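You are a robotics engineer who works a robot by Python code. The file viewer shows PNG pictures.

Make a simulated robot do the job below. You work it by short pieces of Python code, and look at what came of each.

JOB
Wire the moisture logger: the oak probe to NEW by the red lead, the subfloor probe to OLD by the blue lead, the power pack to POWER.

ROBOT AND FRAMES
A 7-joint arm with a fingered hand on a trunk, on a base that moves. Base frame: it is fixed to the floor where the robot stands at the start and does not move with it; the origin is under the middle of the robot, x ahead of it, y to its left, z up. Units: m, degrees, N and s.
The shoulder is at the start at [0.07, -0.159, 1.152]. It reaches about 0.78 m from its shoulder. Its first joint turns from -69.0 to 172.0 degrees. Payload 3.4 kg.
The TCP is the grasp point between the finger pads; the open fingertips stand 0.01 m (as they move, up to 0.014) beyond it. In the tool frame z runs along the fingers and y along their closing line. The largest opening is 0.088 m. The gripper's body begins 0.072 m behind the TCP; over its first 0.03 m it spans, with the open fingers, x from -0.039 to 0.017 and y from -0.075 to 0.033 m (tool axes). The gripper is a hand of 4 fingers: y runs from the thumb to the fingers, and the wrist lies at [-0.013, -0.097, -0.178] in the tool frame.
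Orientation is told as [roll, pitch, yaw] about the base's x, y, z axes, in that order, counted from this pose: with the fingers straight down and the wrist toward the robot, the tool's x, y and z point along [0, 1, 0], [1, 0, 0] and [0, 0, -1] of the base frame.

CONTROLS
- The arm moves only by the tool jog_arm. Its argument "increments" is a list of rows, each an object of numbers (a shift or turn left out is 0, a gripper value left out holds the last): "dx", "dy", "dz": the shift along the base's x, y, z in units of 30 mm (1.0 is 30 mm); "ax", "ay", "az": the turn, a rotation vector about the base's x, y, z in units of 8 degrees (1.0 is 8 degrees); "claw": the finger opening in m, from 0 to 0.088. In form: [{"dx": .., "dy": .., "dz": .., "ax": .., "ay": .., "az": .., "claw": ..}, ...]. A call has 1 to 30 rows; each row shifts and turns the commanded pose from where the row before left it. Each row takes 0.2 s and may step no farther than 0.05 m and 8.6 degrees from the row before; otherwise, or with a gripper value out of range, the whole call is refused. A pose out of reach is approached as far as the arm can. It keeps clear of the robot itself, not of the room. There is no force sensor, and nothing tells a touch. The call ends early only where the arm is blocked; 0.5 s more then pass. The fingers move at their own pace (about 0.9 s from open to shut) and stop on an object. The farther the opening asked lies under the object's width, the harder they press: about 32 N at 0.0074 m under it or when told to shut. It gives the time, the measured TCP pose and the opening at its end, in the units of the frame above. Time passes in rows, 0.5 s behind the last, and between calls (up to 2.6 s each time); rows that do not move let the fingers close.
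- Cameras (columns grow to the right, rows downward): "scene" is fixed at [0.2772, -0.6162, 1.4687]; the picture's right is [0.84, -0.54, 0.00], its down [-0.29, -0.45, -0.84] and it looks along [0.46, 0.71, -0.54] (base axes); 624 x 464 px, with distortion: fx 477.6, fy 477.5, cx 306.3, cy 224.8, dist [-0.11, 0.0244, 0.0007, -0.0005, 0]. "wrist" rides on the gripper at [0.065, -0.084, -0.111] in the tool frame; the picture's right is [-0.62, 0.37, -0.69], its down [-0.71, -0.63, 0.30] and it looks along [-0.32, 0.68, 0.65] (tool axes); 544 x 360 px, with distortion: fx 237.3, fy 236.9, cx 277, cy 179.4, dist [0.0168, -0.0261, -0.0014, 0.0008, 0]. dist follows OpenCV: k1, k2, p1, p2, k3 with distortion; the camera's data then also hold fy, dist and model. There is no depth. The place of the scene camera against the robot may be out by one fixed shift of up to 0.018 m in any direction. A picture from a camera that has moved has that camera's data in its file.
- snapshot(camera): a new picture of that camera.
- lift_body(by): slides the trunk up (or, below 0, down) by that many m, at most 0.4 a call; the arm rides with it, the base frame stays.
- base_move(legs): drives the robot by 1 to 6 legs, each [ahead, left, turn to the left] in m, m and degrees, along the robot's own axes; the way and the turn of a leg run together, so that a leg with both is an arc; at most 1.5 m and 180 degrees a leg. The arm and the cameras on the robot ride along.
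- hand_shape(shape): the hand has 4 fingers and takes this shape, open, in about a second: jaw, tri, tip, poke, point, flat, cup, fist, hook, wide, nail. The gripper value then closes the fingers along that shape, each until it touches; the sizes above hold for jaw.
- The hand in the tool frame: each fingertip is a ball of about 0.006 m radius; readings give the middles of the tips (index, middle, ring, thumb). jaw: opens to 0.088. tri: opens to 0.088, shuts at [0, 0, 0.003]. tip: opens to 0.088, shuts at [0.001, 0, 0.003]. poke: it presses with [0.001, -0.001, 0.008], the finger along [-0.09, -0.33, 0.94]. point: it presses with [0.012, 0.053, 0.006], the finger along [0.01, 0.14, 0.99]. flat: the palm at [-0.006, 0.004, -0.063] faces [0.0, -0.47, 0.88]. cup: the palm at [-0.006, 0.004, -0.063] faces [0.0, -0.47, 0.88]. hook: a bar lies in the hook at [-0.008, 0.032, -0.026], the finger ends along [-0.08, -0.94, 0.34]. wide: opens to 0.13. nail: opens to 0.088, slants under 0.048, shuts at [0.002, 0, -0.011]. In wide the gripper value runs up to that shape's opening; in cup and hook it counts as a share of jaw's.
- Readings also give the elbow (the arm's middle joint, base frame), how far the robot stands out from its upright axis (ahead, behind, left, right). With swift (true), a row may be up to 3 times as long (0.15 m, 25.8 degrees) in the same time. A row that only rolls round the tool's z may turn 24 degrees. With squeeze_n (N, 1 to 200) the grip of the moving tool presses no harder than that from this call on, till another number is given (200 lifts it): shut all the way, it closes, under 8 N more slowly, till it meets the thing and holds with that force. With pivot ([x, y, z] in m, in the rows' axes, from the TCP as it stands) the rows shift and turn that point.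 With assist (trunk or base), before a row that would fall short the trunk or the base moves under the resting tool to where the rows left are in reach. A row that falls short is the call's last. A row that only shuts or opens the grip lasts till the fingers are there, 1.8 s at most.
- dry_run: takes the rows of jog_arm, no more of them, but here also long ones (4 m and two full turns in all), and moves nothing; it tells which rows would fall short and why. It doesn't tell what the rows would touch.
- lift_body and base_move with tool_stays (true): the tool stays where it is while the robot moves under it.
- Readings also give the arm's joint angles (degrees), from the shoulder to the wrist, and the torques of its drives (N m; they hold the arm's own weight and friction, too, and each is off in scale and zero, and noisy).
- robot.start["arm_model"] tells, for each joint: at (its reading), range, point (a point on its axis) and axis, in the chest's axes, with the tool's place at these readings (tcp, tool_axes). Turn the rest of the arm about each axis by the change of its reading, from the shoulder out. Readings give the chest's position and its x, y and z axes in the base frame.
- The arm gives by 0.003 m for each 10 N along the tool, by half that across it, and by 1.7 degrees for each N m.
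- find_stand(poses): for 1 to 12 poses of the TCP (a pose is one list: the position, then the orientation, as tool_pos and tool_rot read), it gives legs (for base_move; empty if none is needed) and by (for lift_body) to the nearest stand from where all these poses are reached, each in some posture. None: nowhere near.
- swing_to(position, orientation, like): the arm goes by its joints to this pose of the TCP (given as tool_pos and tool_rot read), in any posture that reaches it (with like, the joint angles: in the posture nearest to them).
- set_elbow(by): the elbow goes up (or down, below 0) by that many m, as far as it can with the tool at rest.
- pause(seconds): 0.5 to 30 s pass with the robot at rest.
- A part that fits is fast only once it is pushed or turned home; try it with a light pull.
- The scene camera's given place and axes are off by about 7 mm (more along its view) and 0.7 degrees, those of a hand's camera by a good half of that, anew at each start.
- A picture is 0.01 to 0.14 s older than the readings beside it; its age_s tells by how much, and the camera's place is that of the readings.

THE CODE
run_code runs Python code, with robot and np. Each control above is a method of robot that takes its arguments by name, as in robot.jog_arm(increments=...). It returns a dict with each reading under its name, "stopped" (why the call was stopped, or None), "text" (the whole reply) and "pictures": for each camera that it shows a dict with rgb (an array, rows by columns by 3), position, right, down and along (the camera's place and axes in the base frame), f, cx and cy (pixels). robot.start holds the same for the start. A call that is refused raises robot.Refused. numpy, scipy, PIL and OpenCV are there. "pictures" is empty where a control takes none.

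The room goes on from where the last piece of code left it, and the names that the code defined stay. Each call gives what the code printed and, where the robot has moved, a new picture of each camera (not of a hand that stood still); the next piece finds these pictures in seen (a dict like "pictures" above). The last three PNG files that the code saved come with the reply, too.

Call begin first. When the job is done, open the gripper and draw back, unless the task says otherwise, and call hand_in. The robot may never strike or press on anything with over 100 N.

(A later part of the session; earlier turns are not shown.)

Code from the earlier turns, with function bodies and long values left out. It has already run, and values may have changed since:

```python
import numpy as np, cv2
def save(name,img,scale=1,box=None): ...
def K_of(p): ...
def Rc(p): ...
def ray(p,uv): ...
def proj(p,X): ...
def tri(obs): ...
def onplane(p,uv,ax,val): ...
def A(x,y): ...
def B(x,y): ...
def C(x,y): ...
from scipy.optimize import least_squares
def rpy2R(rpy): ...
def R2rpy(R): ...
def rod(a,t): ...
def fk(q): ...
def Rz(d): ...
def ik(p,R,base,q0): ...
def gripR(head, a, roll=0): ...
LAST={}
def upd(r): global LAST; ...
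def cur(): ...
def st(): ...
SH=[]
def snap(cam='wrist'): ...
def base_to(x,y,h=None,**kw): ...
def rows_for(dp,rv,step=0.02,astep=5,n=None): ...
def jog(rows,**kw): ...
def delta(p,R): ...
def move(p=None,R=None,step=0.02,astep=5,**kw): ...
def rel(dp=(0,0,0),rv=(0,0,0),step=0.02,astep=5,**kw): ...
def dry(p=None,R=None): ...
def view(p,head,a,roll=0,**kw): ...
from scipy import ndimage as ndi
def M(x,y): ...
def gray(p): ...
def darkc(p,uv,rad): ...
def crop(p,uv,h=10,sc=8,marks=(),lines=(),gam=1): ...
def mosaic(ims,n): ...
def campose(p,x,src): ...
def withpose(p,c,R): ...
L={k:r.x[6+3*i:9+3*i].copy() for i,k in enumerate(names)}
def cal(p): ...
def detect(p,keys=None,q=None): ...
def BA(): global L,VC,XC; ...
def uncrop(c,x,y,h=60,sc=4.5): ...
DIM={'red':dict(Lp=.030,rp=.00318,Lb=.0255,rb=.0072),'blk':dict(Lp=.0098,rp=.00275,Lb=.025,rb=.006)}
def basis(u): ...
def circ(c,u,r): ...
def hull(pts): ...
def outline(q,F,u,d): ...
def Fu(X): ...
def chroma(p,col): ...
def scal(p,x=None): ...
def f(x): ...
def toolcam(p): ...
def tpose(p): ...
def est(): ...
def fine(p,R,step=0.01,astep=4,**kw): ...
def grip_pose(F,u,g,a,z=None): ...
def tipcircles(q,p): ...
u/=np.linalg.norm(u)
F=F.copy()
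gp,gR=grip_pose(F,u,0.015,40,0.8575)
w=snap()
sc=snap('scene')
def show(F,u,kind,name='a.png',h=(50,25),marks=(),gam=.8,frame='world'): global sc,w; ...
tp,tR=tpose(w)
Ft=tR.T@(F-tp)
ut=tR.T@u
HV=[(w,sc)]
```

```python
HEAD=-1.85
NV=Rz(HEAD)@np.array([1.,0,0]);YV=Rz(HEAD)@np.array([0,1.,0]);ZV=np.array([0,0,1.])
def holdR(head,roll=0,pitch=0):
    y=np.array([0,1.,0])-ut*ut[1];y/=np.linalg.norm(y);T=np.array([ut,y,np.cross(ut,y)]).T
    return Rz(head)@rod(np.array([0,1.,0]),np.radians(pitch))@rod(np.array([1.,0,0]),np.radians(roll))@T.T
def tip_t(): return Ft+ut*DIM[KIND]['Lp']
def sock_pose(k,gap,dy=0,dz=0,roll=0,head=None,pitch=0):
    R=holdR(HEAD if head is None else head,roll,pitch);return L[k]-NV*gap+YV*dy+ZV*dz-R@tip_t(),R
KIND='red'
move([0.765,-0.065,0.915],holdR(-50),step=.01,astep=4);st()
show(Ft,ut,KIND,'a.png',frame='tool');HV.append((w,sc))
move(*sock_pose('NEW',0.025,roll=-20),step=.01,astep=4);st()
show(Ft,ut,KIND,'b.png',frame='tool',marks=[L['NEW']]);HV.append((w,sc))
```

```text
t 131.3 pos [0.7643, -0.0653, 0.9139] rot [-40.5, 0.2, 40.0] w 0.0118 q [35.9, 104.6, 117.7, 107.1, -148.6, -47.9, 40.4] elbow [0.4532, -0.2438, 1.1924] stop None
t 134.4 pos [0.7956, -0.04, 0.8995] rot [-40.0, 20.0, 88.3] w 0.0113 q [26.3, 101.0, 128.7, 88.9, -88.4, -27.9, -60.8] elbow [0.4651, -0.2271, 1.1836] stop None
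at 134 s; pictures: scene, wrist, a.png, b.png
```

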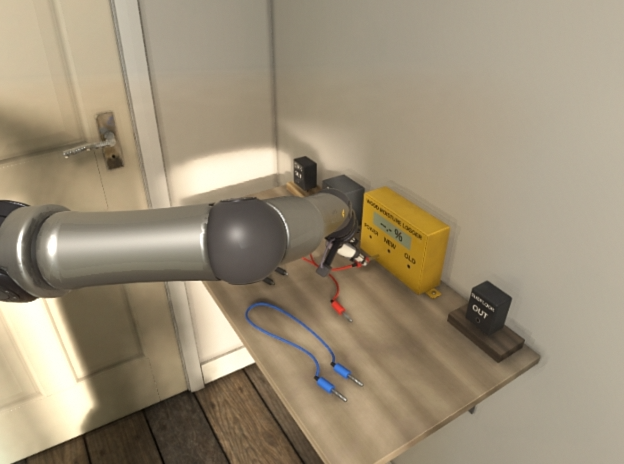

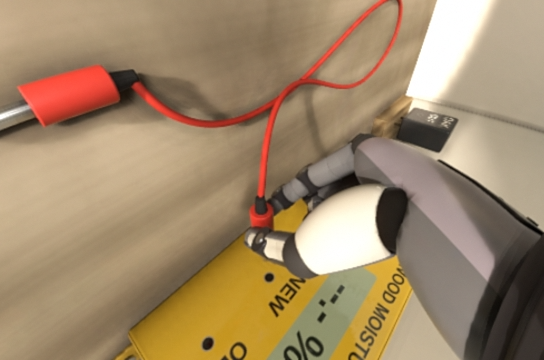

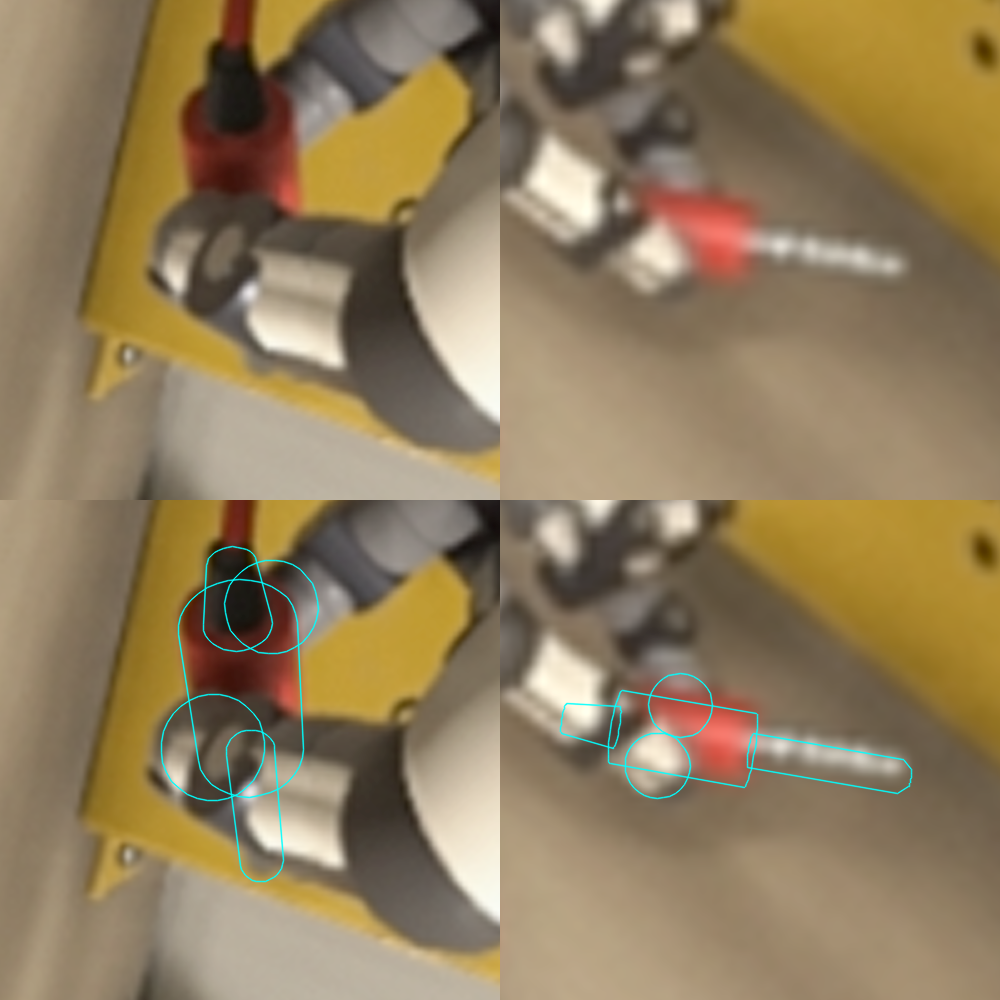

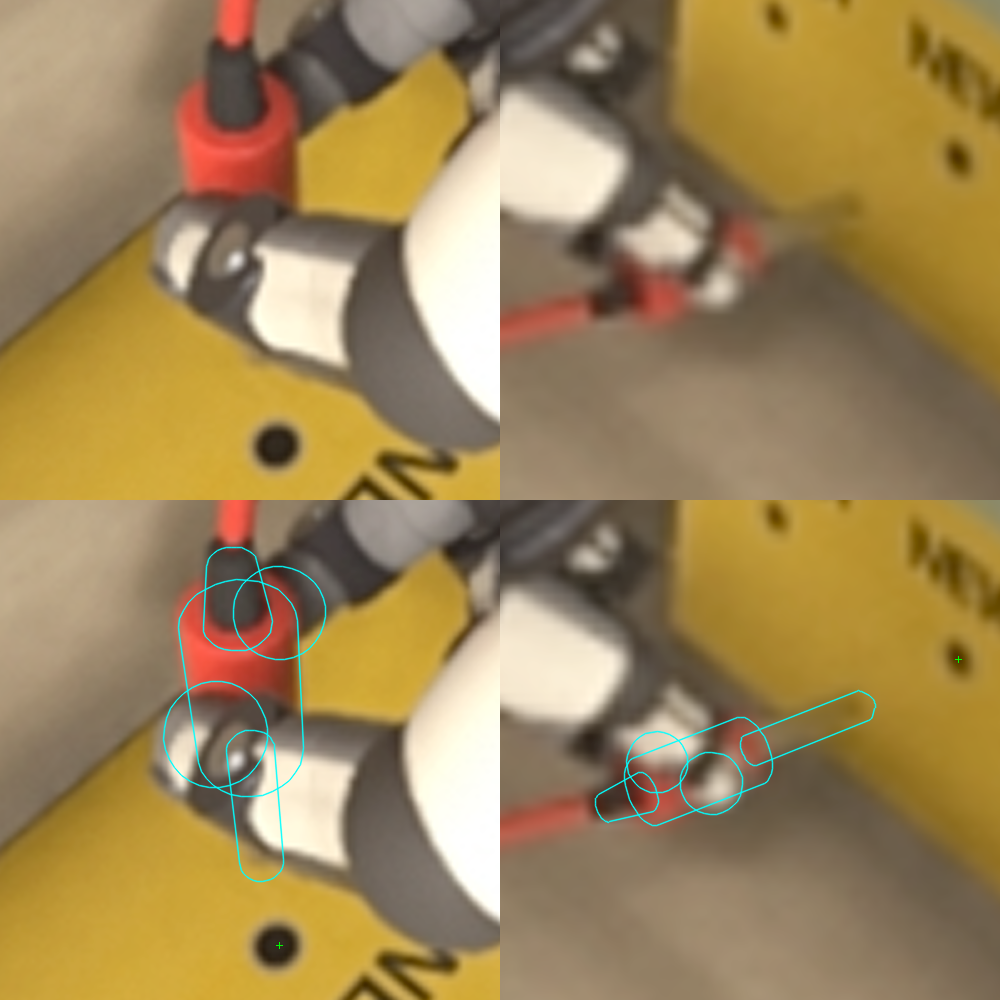

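```python
def colch(p,kind):
    I=p['rgb'].astype(float)
    if kind=='red': return (I[...,0]-I[...,1]*1.15)/(I[...,0]+I[...,1]+60)
    if kind=='blu': return (I[...,2]-I[...,0])/(I[...,2]+I[...,0]+60)
    return -np.log(I.mean(2)+25)*.5
def model_edges(c,F,u,d,front=False):
    # returns 3D edge points with outward 3D offsets, sign +1: colour inside
    a,b=basis(u);P=[];N=[];S=[]
    Bk=F-u*d['Lb'];v=c-Bk;vp=v-u*(v@u);D=np.linalg.norm(vp);e1=vp/D;e2=np.cross(u,e1)
    def side(r,sg): 
        ca=r/D;return e1*ca+sg*e2*np.sqrt(1-ca*ca)
    for sg in(-1,1):
        n=side(d['rb'],sg)
        for t in np.linspace(.03,.97,12): P.append(Bk+u*d['Lb']*t+n*d['rb']);N.append(n);S.append(1)
    rearvis=v@u<0
    for th in np.radians(np.linspace(100,260,13)):
        n=e1*np.cos(th)+e2*np.sin(th)
        P.append(Bk+(n if rearvis else -n)*d['rb']);N.append((n if rearvis else -n));S.append(1)
        if front: P.append(F+(-n if rearvis else n)*d['rb']);N.append((-n if rearvis else n));S.append(1)
    if rearvis and d is not DIM['blk']:
        for th in np.radians(np.linspace(-90,90,9)):
            n=e1*np.cos(th)+e2*np.sin(th);P.append(Bk+n*d.get('rr',.0042));N.append(n);S.append(-1)
    return np.array(P),np.array(N),np.array(S)
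def inpoly(poly,uv): return np.array([cv2.pointPolygonTest(poly.astype(np.float32),(float(a),float(b)),True) for a,b in uv])
THUMB=np.array([(240,232),(247,225),(262,225),(272,229),(295,231),(300,290),(240,262)],float)
def measure(q,ch,F,u,d,mask=None,rng=2.5,front=False):
    P,N,S=model_edges(q['position'],F,u,d,front);uv=proj(q,P);n=proj(q,P+N*1e-4)-uv
    # true image normal from the tangent
    T=np.array([u if i<24 else np.cross(u,N[i]) for i in range(len(P))]);t=proj(q,P+T*1e-4)-uv;nn=np.c_[t[:,1],-t[:,0]];nn*=np.sign((nn*n).sum(1))[:,None];nn/=np.linalg.norm(nn,axis=1)[:,None]
    ss=np.arange(-rng-.5,rng+.51,.125);pts=uv[:,None]+nn[:,None]*ss[None,:,None]
    I=ndi.map_coordinates(ch,[pts[...,1],pts[...,0]],order=3,mode='nearest');g=-(I[:,8:]-I[:,:-8])*S[:,None];sm=ss[4:-4]
    j=g.argmax(1);ok=(g.max(1)>0.035)&(j>0)&(j<len(sm)-1);tg=uv+nn*sm[j][:,None]
    if mask is not None: ok&=inpoly(mask,uv)<-1
    rel_=outline(q,F,u,d)[2];ok&=~((inpoly(rel_,uv)>-1.5)&(S>0))
    return ok,tg,nn
def fit_held(p,F0,u0,kind,G=None,init=None,draw=True):
    q=toolcam(p);d=DIM[kind];ch=colch(p,kind);a,b=basis(u0);G=F0-u0*0.015 if G is None else G;g=(F0-G)@u0
    def pose(x):
        u=u0+a*x[3]+b*x[4];u/=np.linalg.norm(u);return F0-u0*g+a*x[0]+b*x[1]+u*(g+x[2]),u
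    x=np.zeros(5)
    for it in range(4):
        ok,tg,nn=measure(q,ch,*pose(x),d,THUMB,2.5 if it<2 else 1.5)
        def f(x):
            P,_,_=model_edges(q['position'],*pose(x),d);return np.r_[((proj(q,P)-tg)*nn).sum(1)[ok]/.4,x[:2]/.0005,x[2]/.003,x[3:]/.06]
        x=least_squares(f,x,x_scale=[1e-3]*3+[.02]*2,loss='soft_l1').x
    F1,u1=pose(x)
    im=crop(q,proj(q,F1-u1*d['Lb']),h=25,sc=12,marks=tg[ok],lines=outline(q,F1,u1,d),gam=.8) if draw else None
    return F1,u1,im
ims=[]
y_=np.array([0,1.,0]);v_=np.cross(ut,y_)
def rep(F1,u1,F0,u0,kind):
    t=F1+u1*DIM[kind]['Lp']-F0-u0*DIM[kind]['Lp'];v=np.cross(u0,y_)
    print('tip shift fwd,left,up mm',np.round(np.array([t@u0,t@y_,t@v])*1000,1),'yaw,pitch-up',np.round(np.degrees([(u1-u0)@y_,(u1-u0)@v]),1))
for p in [SH[HV[0][0]['id']-2]]+[h[0] for h in HV]:
    F1,u1,im=fit_held(p,Ft,ut,'red');rep(F1,u1,Ft,ut,'red');ims.append(im)
save('a.png',mosaic(ims,2))
```

```text
tip shift fwd,left,up mm [-2.   0.6  0.4] yaw,pitch-up [0.6 0.5]
tip shift fwd,left,up mm [ 0.1 -7.7  9.1] yaw,pitch-up [-10.8  10.8]
tip shift fwd,left,up mm [ -0.8 -12.4   7.6] yaw,pitch-up [-16.3   9.9]
tip shift fwd,left,up mm [-1.8 -7.2  0.9] yaw,pitch-up [-9.6  1.9]
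at 134 s; pictures: a.png
```

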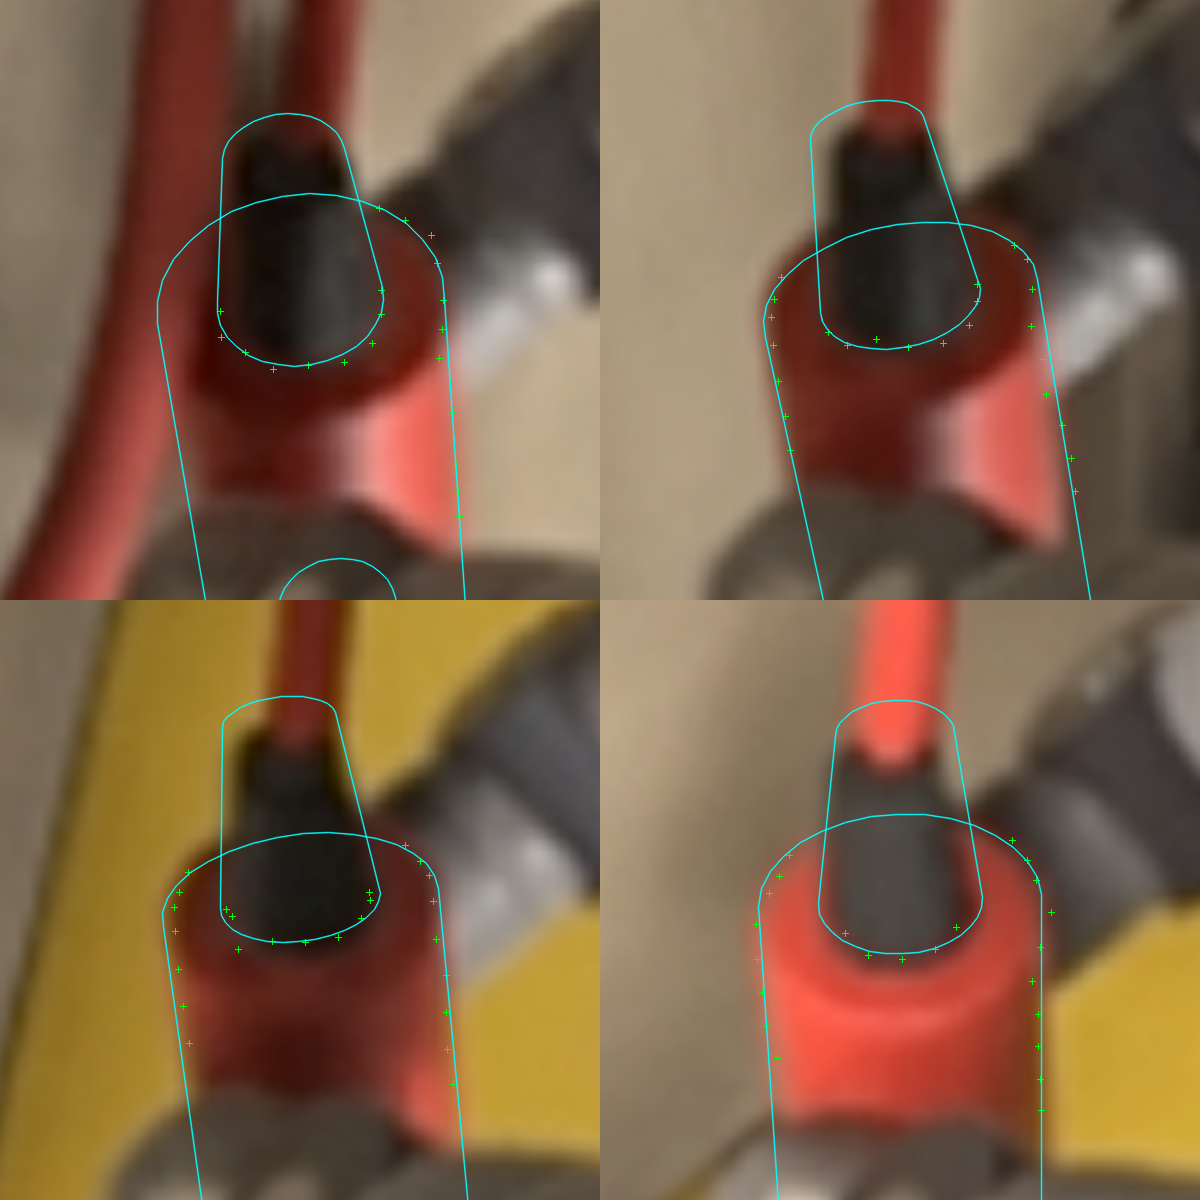

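```python
def avgsnap(cam,n=6):
    ps=[snap(cam) for _ in range(n)];p=dict(ps[0]);p['rgb']=np.mean([x['rgb'] for x in ps],0).round().astype(np.uint8);return p
def grid(im,sp=60):
    im=im.copy()
    for x in range(0,im.shape[1],sp):
        for y in range(0,im.shape[0],sp): cv2.drawMarker(im,(x,y),(0,255,0),cv2.MARKER_CROSS,5,1)
    return im
ref=SH[HV[0][0]['id']-2]
save('a.png',mosaic([grid(crop(p,(262,215),h=25,sc=12,gam=.6)) for p in [ref]+[h[0] for h in HV]],2))
sa=avgsnap('scene');qs=scal(sa);tp,tR=tpose(w);Fw,uw=tp+tR@Ft,tR@ut
c=proj(qs,Fw+uw*.02)
def lum(p,ch=None,lo=40,hi=200):
    g=p['rgb'].astype(float);g=g@[.299,.587,.114] if ch is None else g[...,ch];g=np.clip((g-lo)/(hi-lo),0,1)*255
    q=dict(p);q['rgb']=np.repeat(g.astype(np.uint8)[...,None],3,2);return q
ls=outline(qs,Fw,uw,DIM['red'])
save('b.png',mosaic([crop(qs,c,h=22,sc=14),crop(qs,c,h=22,sc=14,lines=ls),crop(lum(qs,lo=70,hi=160),c,h=22,sc=14),crop(lum(qs,lo=70,hi=160),c,h=22,sc=14,lines=ls)],2))
print(detect(w),proj(cal(w),L['NEW']),proj(cal(w),L['OLD']))
```

```text
{'OLD': (np.float64(207.53575143369267), np.float64(343.32547204973037))} [269.32   276.8071] [207.8677 343.167 ]
at 134 s; pictures: a.png, b.png
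```

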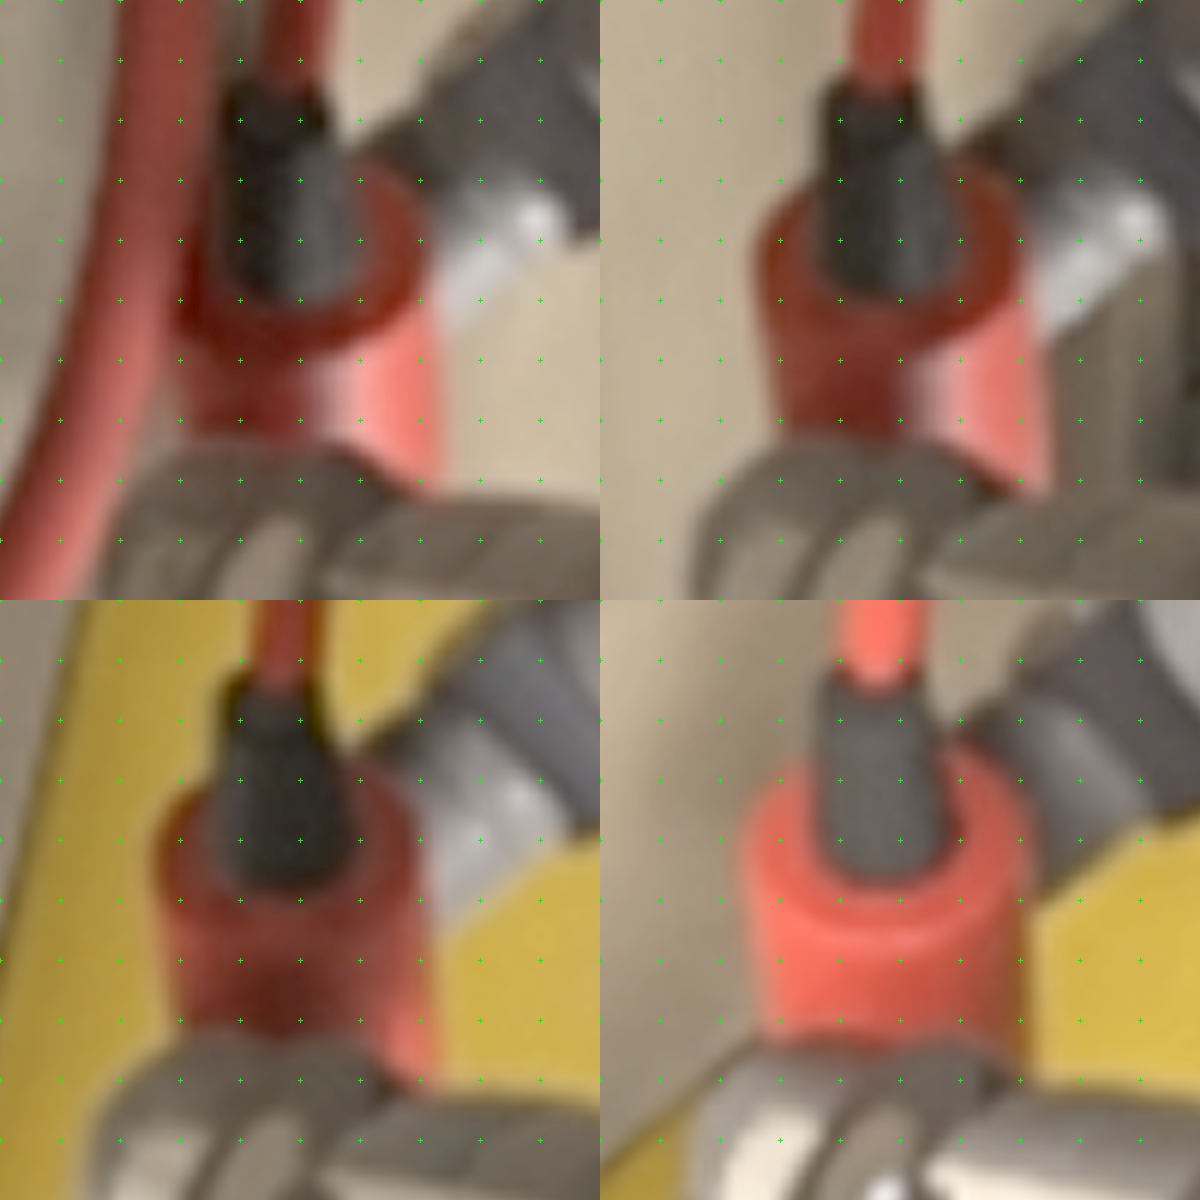

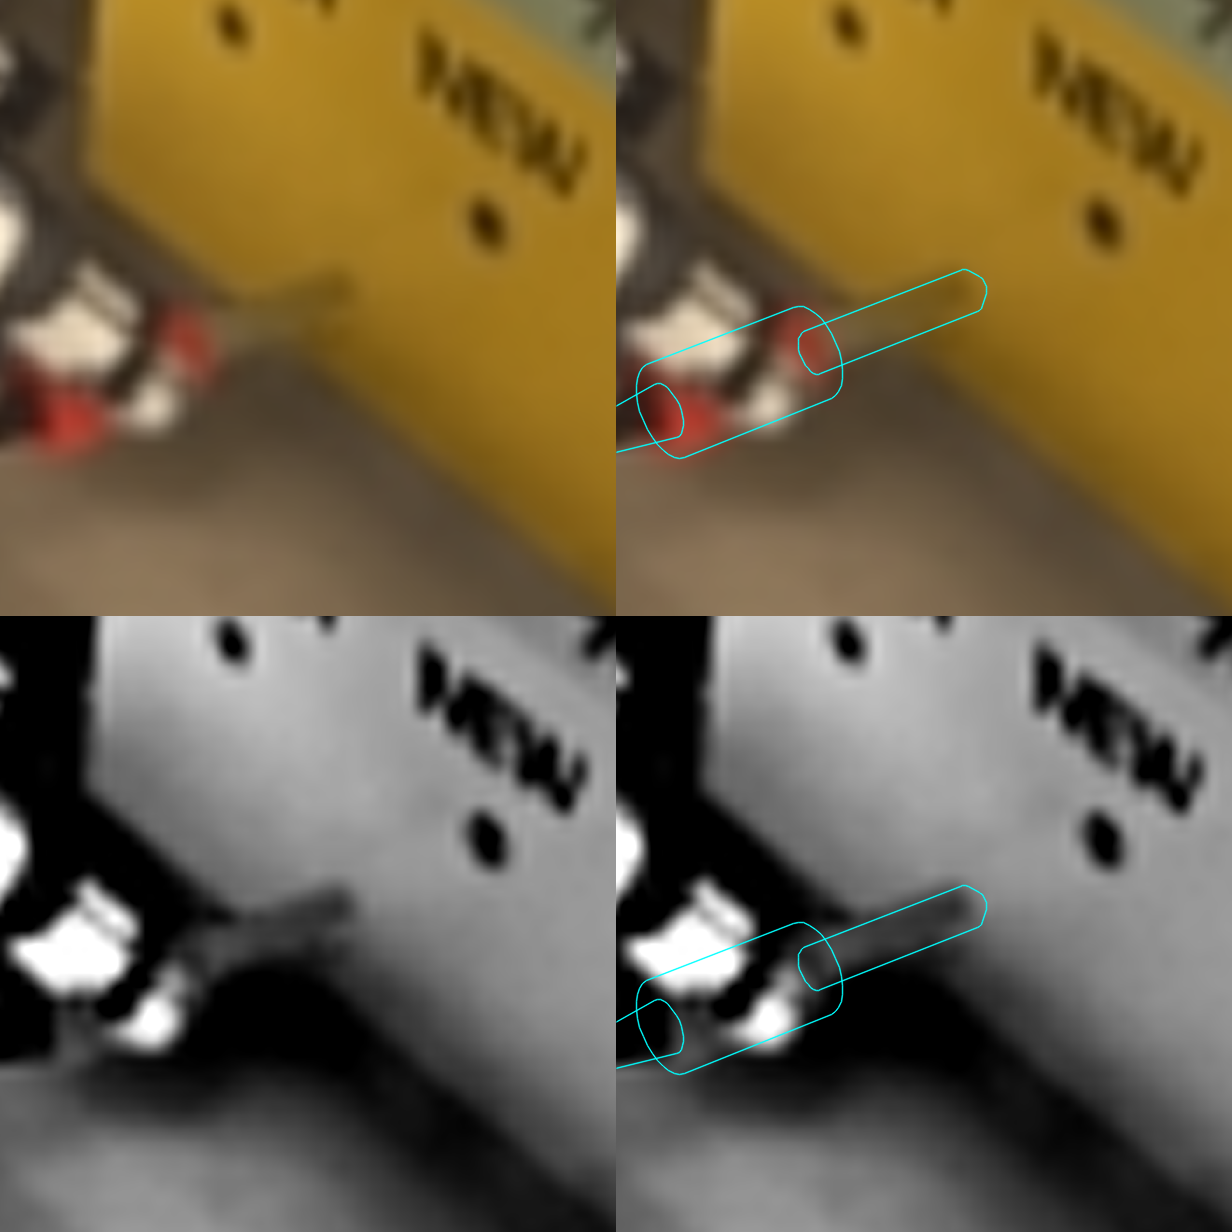

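```python
Ft=Ft-ut*0.001
def tipstate(k,p=None):
    p=p or snap();tp,tR=tpose(p);t=tp+tR@tip_t()-L[k];uu=tR@ut
    return np.round(np.array([t@NV,t@YV,t@ZV])*1000,1),np.round(np.degrees([uu@YV,uu@ZV]),1)
def look(k,name='a.png',n=3,lo=60,hi=170):
    global w,sc
    w=avgsnap('wrist',2);sc=avgsnap('scene',n);q=cal(w);qs=scal(sc);tp,tR=tpose(w);Fw,uw=tp+tR@Ft,tR@ut;d=DIM[KIND]
    c=proj(qs,L[k]-NV*.02);ls=outline(qs,Fw,uw,d)
    a=[crop(qs,c,h=20,sc=12,gam=.8),crop(lum(qs,lo=lo,hi=hi),c,h=20,sc=12),crop(lum(qs,lo=lo,hi=hi),c,h=20,sc=12,lines=ls,marks=[proj(qs,L[k])]),
       grid(crop(w,(262,215),h=20,sc=12,gam=.6)),crop(q,(265,240),h=48,sc=5,gam=.8),crop(q,(265,240),h=48,sc=5,lines=outline(q,Fw,uw,d),marks=[proj(q,L[k])],gam=.8)]
    save(name,mosaic(a,3));print('tip (in,left,up) mm, (yaw,pitch)',*tipstate(k,w),'w',LAST['grip_width'],'tq',LAST['joint torques'])
fine(*sock_pose('NEW',0.012,roll=-20),step=.005);print(tipstate('NEW'))
fine(*sock_pose('NEW',0.004,roll=-20),step=.004);look('NEW')
```

```text
(array([-12.8,   0.8,   1. ]), array([-0. , -0.1]))
tip (in,left,up) mm, (yaw,pitch) [-3.7  0.2  0.2] [0.1 0.3] w 0.0113 tq [4.99, 11.35, 5.39, -0.7, 0.04, 0.43, 0.0]
at 137 s; pictures: scene, wrist, a.png
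```

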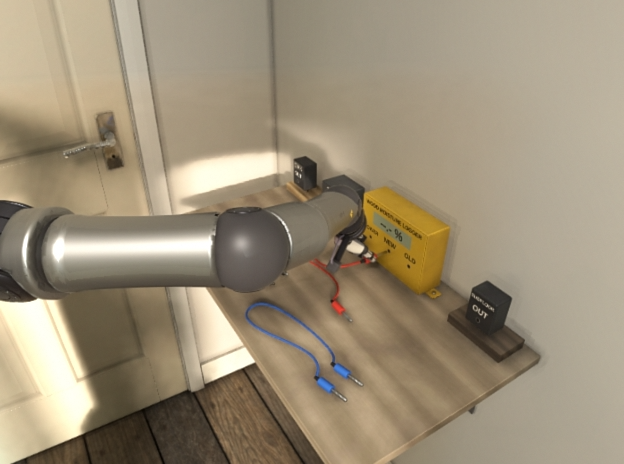

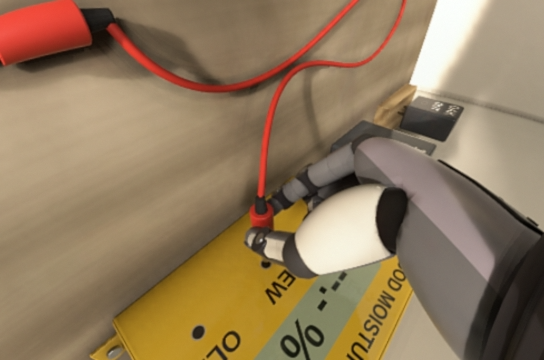

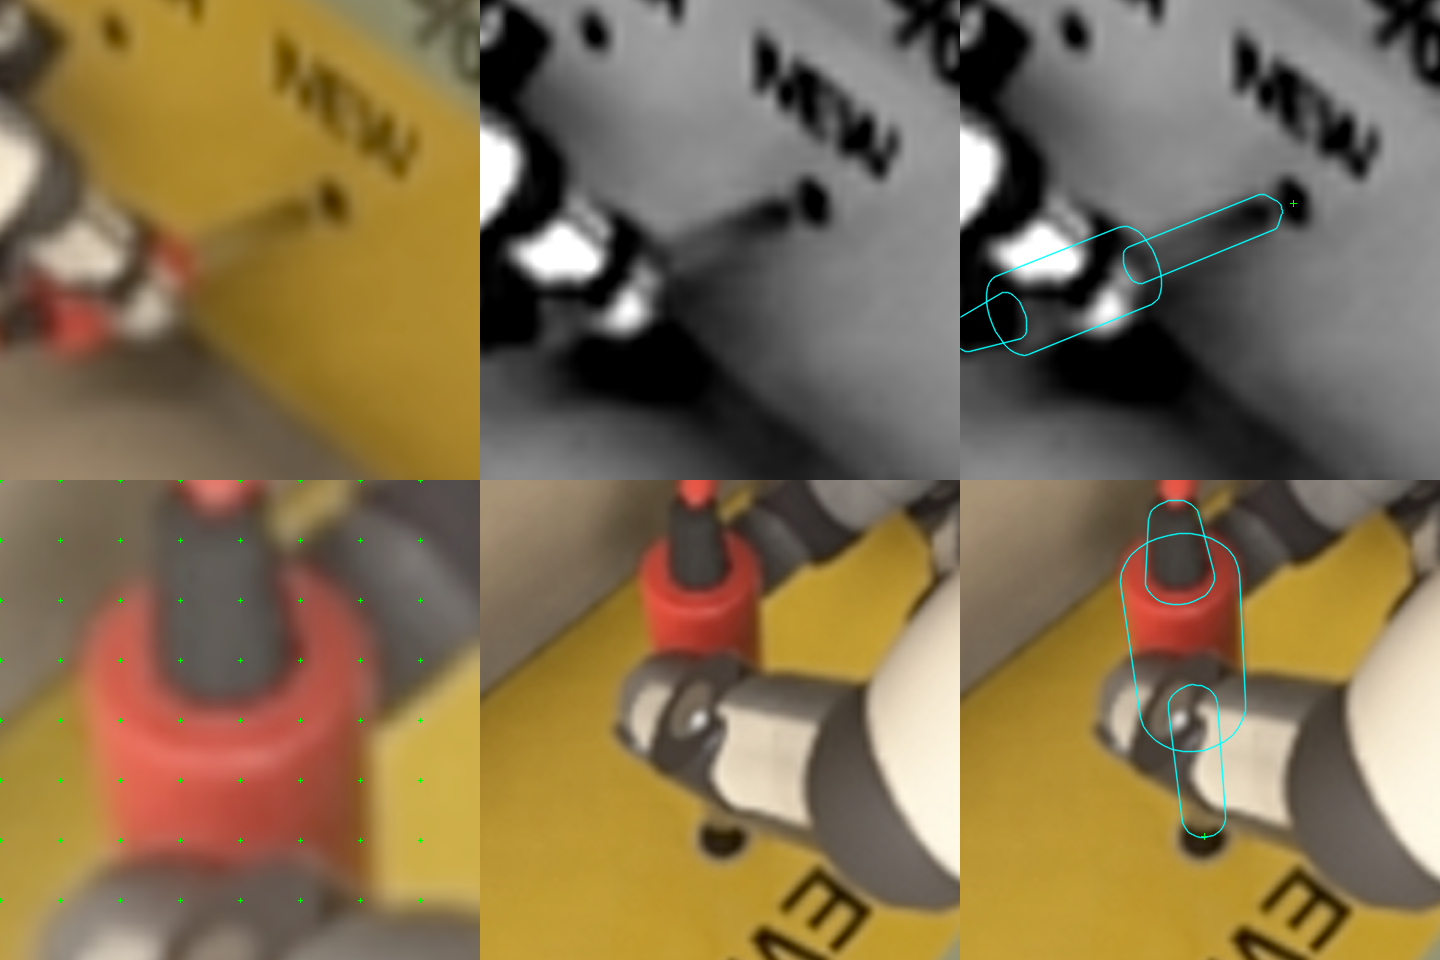

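```python
rel(NV*0.010-ZV*0.0003,step=.0015);look('NEW')
```

```text
tip (in,left,up) mm, (yaw,pitch) [ 5.6  1.1 -0.2] [0.1 0.3] w 0.0109 tq [5.42, 10.42, 5.81, -0.8, 0.05, 0.31, -0.03]
at 138 s; pictures: scene, wrist, a.png
```

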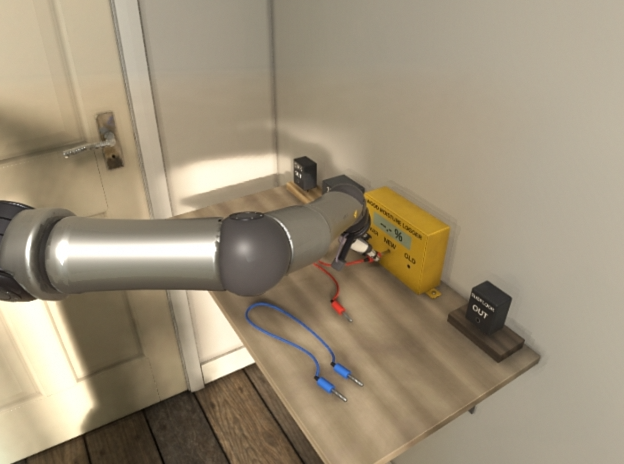

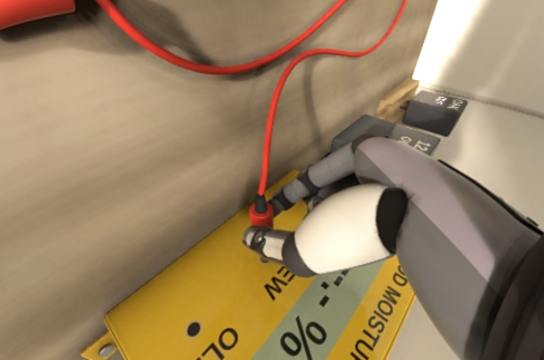

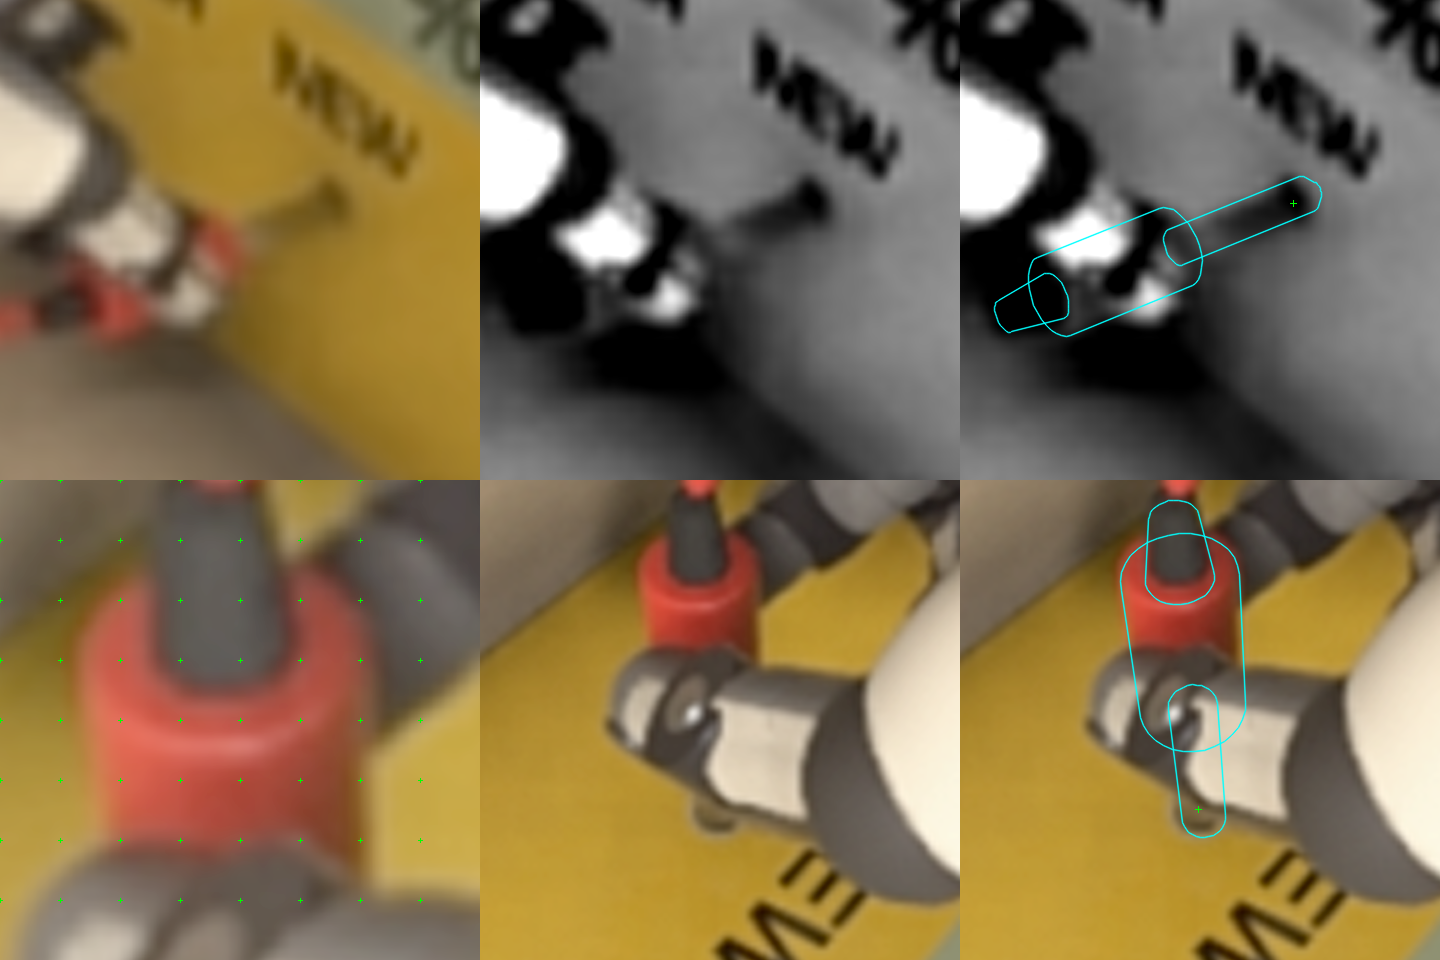

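```python
rel(NV*0.012-YV*0.0007,step=.0015);look('NEW')
```

```text
tip (in,left,up) mm, (yaw,pitch) [15.8  0.5  0.8] [0.1 0.2] w 0.0105 tq [6.5, 10.8, 6.47, -1.55, -0.19, 1.08, -0.16]
at 141 s; pictures: scene, wrist, a.png
```

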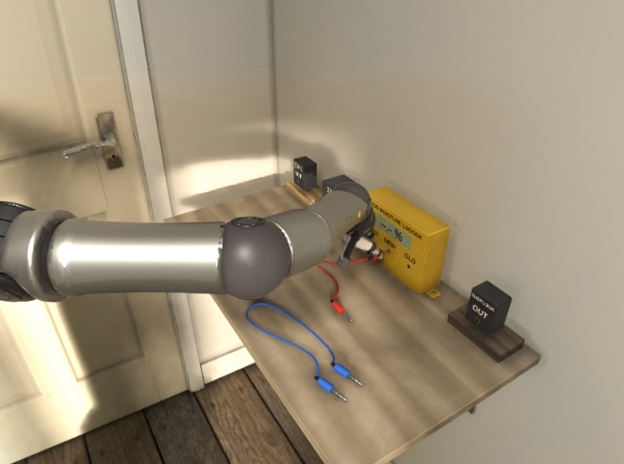

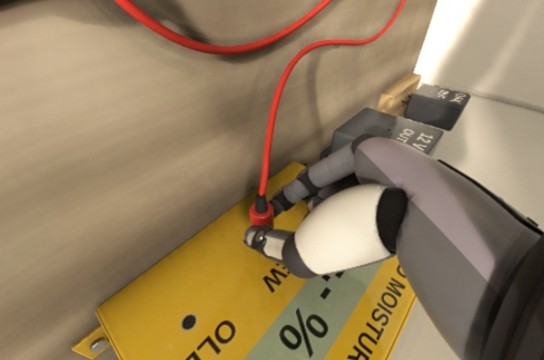

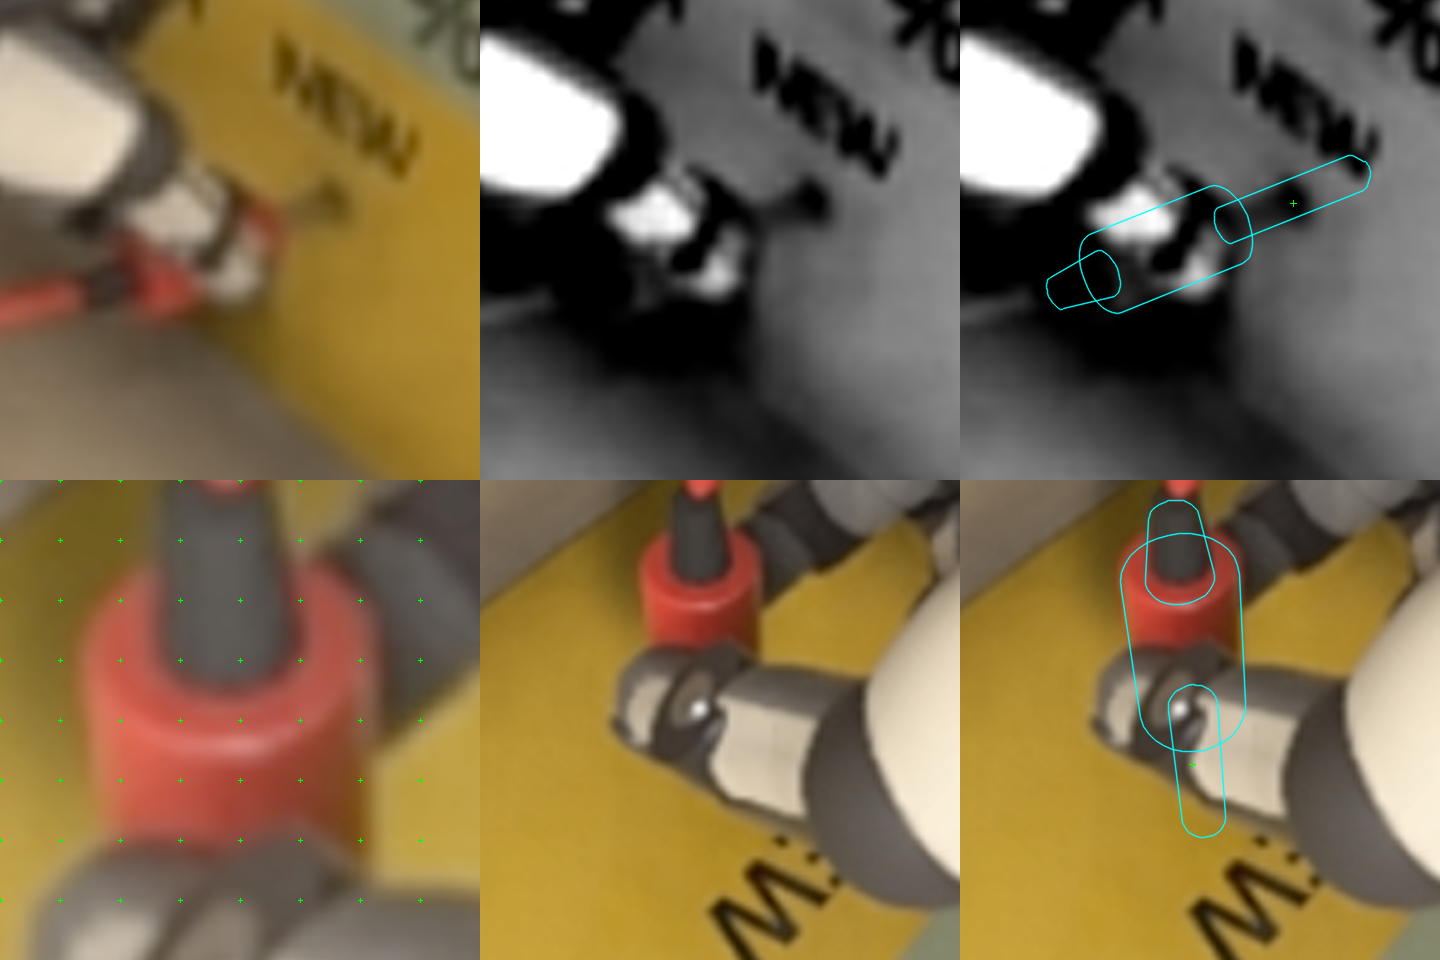

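```python
def jac(q):
    p0=fk(q)[0];J=np.zeros((3,7))
    for i in range(7):
        d=np.zeros(7);d[i]=.01;J[:,i]=(fk(q+d)[0]-p0)/np.radians(.01)
    return np.array(LAST['chest axes']).T@J
TQ0=np.array([5.2,10.9,5.6,-0.75,0.05,0.37,0.0])
def force():
    J=jac(np.array(LAST['joint angles']));W=1/np.array([.6,.6,.4,.4,.1,.1,.06])
    f=np.linalg.lstsq(J.T*W[:,None],(np.array(LAST['joint torques'])-TQ0)*W,rcond=None)[0];return np.round([f@NV,f@YV,f@ZV],1)
print(force())
rel(NV*0.010-ZV*.0004,step=.0015);look('NEW');print(force())
```

```text
[ 4.8  1.3 -0.3]
tip (in,left,up) mm, (yaw,pitch) [21.7 -0.1 -0.2] [ 0.1 -0. ] w 0.0109 tq [7.32, 11.21, 7.12, -2.43, -0.66, 2.05, -0.32]
[12.   2.4 -1.6]
at 142 s; pictures: scene, wrist, a.png
```

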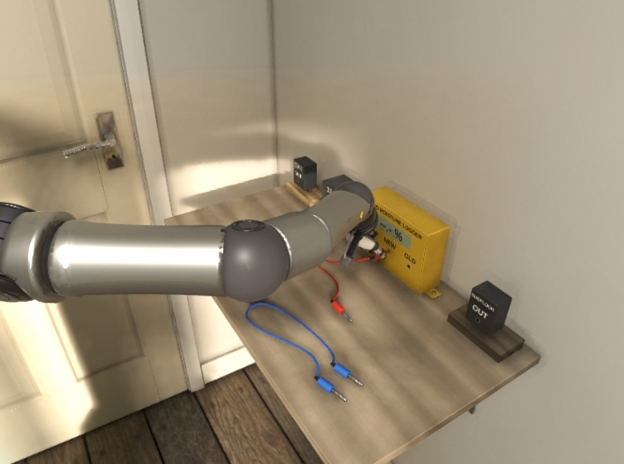

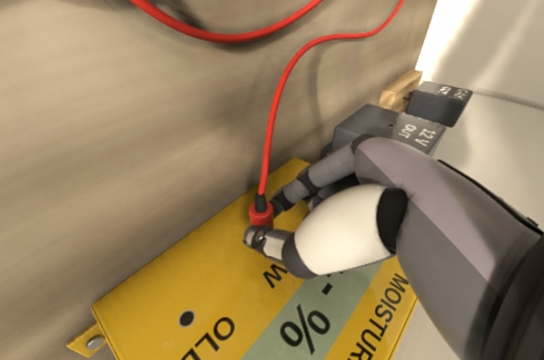

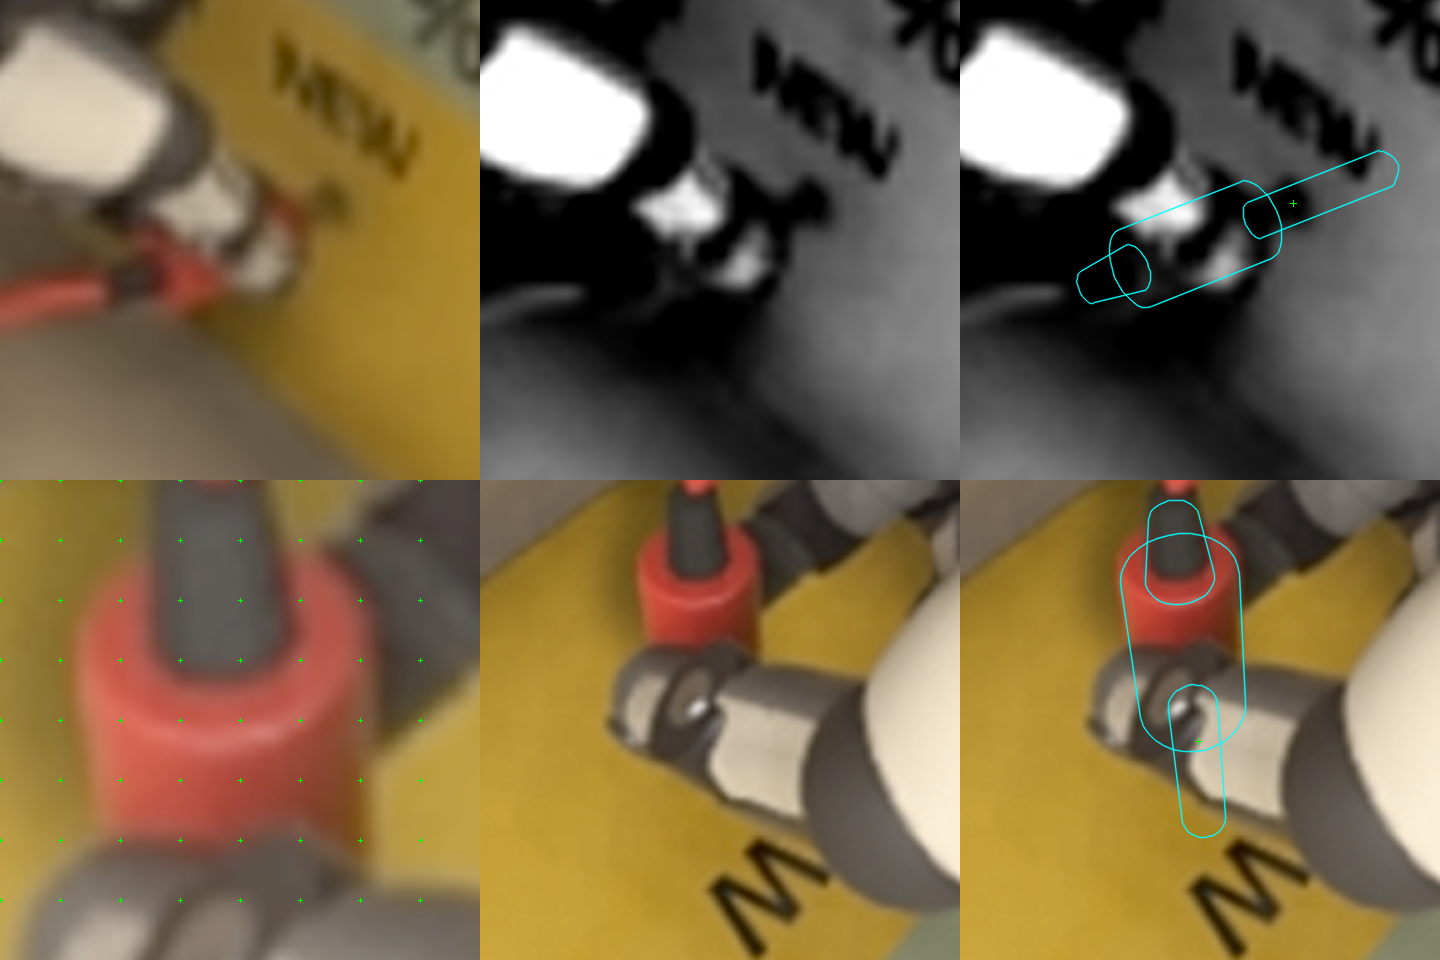

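```python
def push(k,n,ds=.0025,fmax=24,dmax=None):
    for i in range(n):
        rel(NV*ds,step=.00125);f=force();t=tipstate(k);print(t[0],t[1],'F',f,'w',LAST['grip_width'],LAST['fingertips'][0],LAST['fingertips'][3])
        if f[0]>fmax or (dmax and t[0][0]>dmax): break
push('NEW',6,dmax=32);look('NEW')
```

```text
[23.5  1.   0.6] [ 0.1 -0. ] F [13.2  2.5 -1.3] w 0.0113 [0.0013, 0.0093, 0.0023] [0.0018, -0.0106, 0.0015]
[27.6 -0.3  0.5] [-0.  0.] F [10.5  3.  -1. ] w 0.0111 [0.0013, 0.0093, 0.0023] [0.0006, -0.0106, 0.0021]
[30.8  0.4  0.1] [0. 0.] F [10.   2.2 -0.8] w 0.0111 [0.0013, 0.0093, 0.0023] [0.0006, -0.0106, 0.0021]
[31.6  0.2  0.6] [0.1 0. ] F [11.5  3.7 -0.5] w 0.0111 [0.0013, 0.0093, 0.0023] [0.0006, -0.0106, 0.0021]
[33.2  0.6  0.5] [ 0.  -0.1] F [15.8  4.  -0.4] w 0.0111 [0.0013, 0.0093, 0.0023] [0.0006, -0.0106, 0.0021]
tip (in,left,up) mm, (yaw,pitch) [33.2  0.6  0.5] [ 0.  -0.1] w 0.0111 tq [9.02, 11.52, 8.08, -2.06, -0.8, 2.91, -0.47]
at 146 s; pictures: scene, wrist, a.png
```

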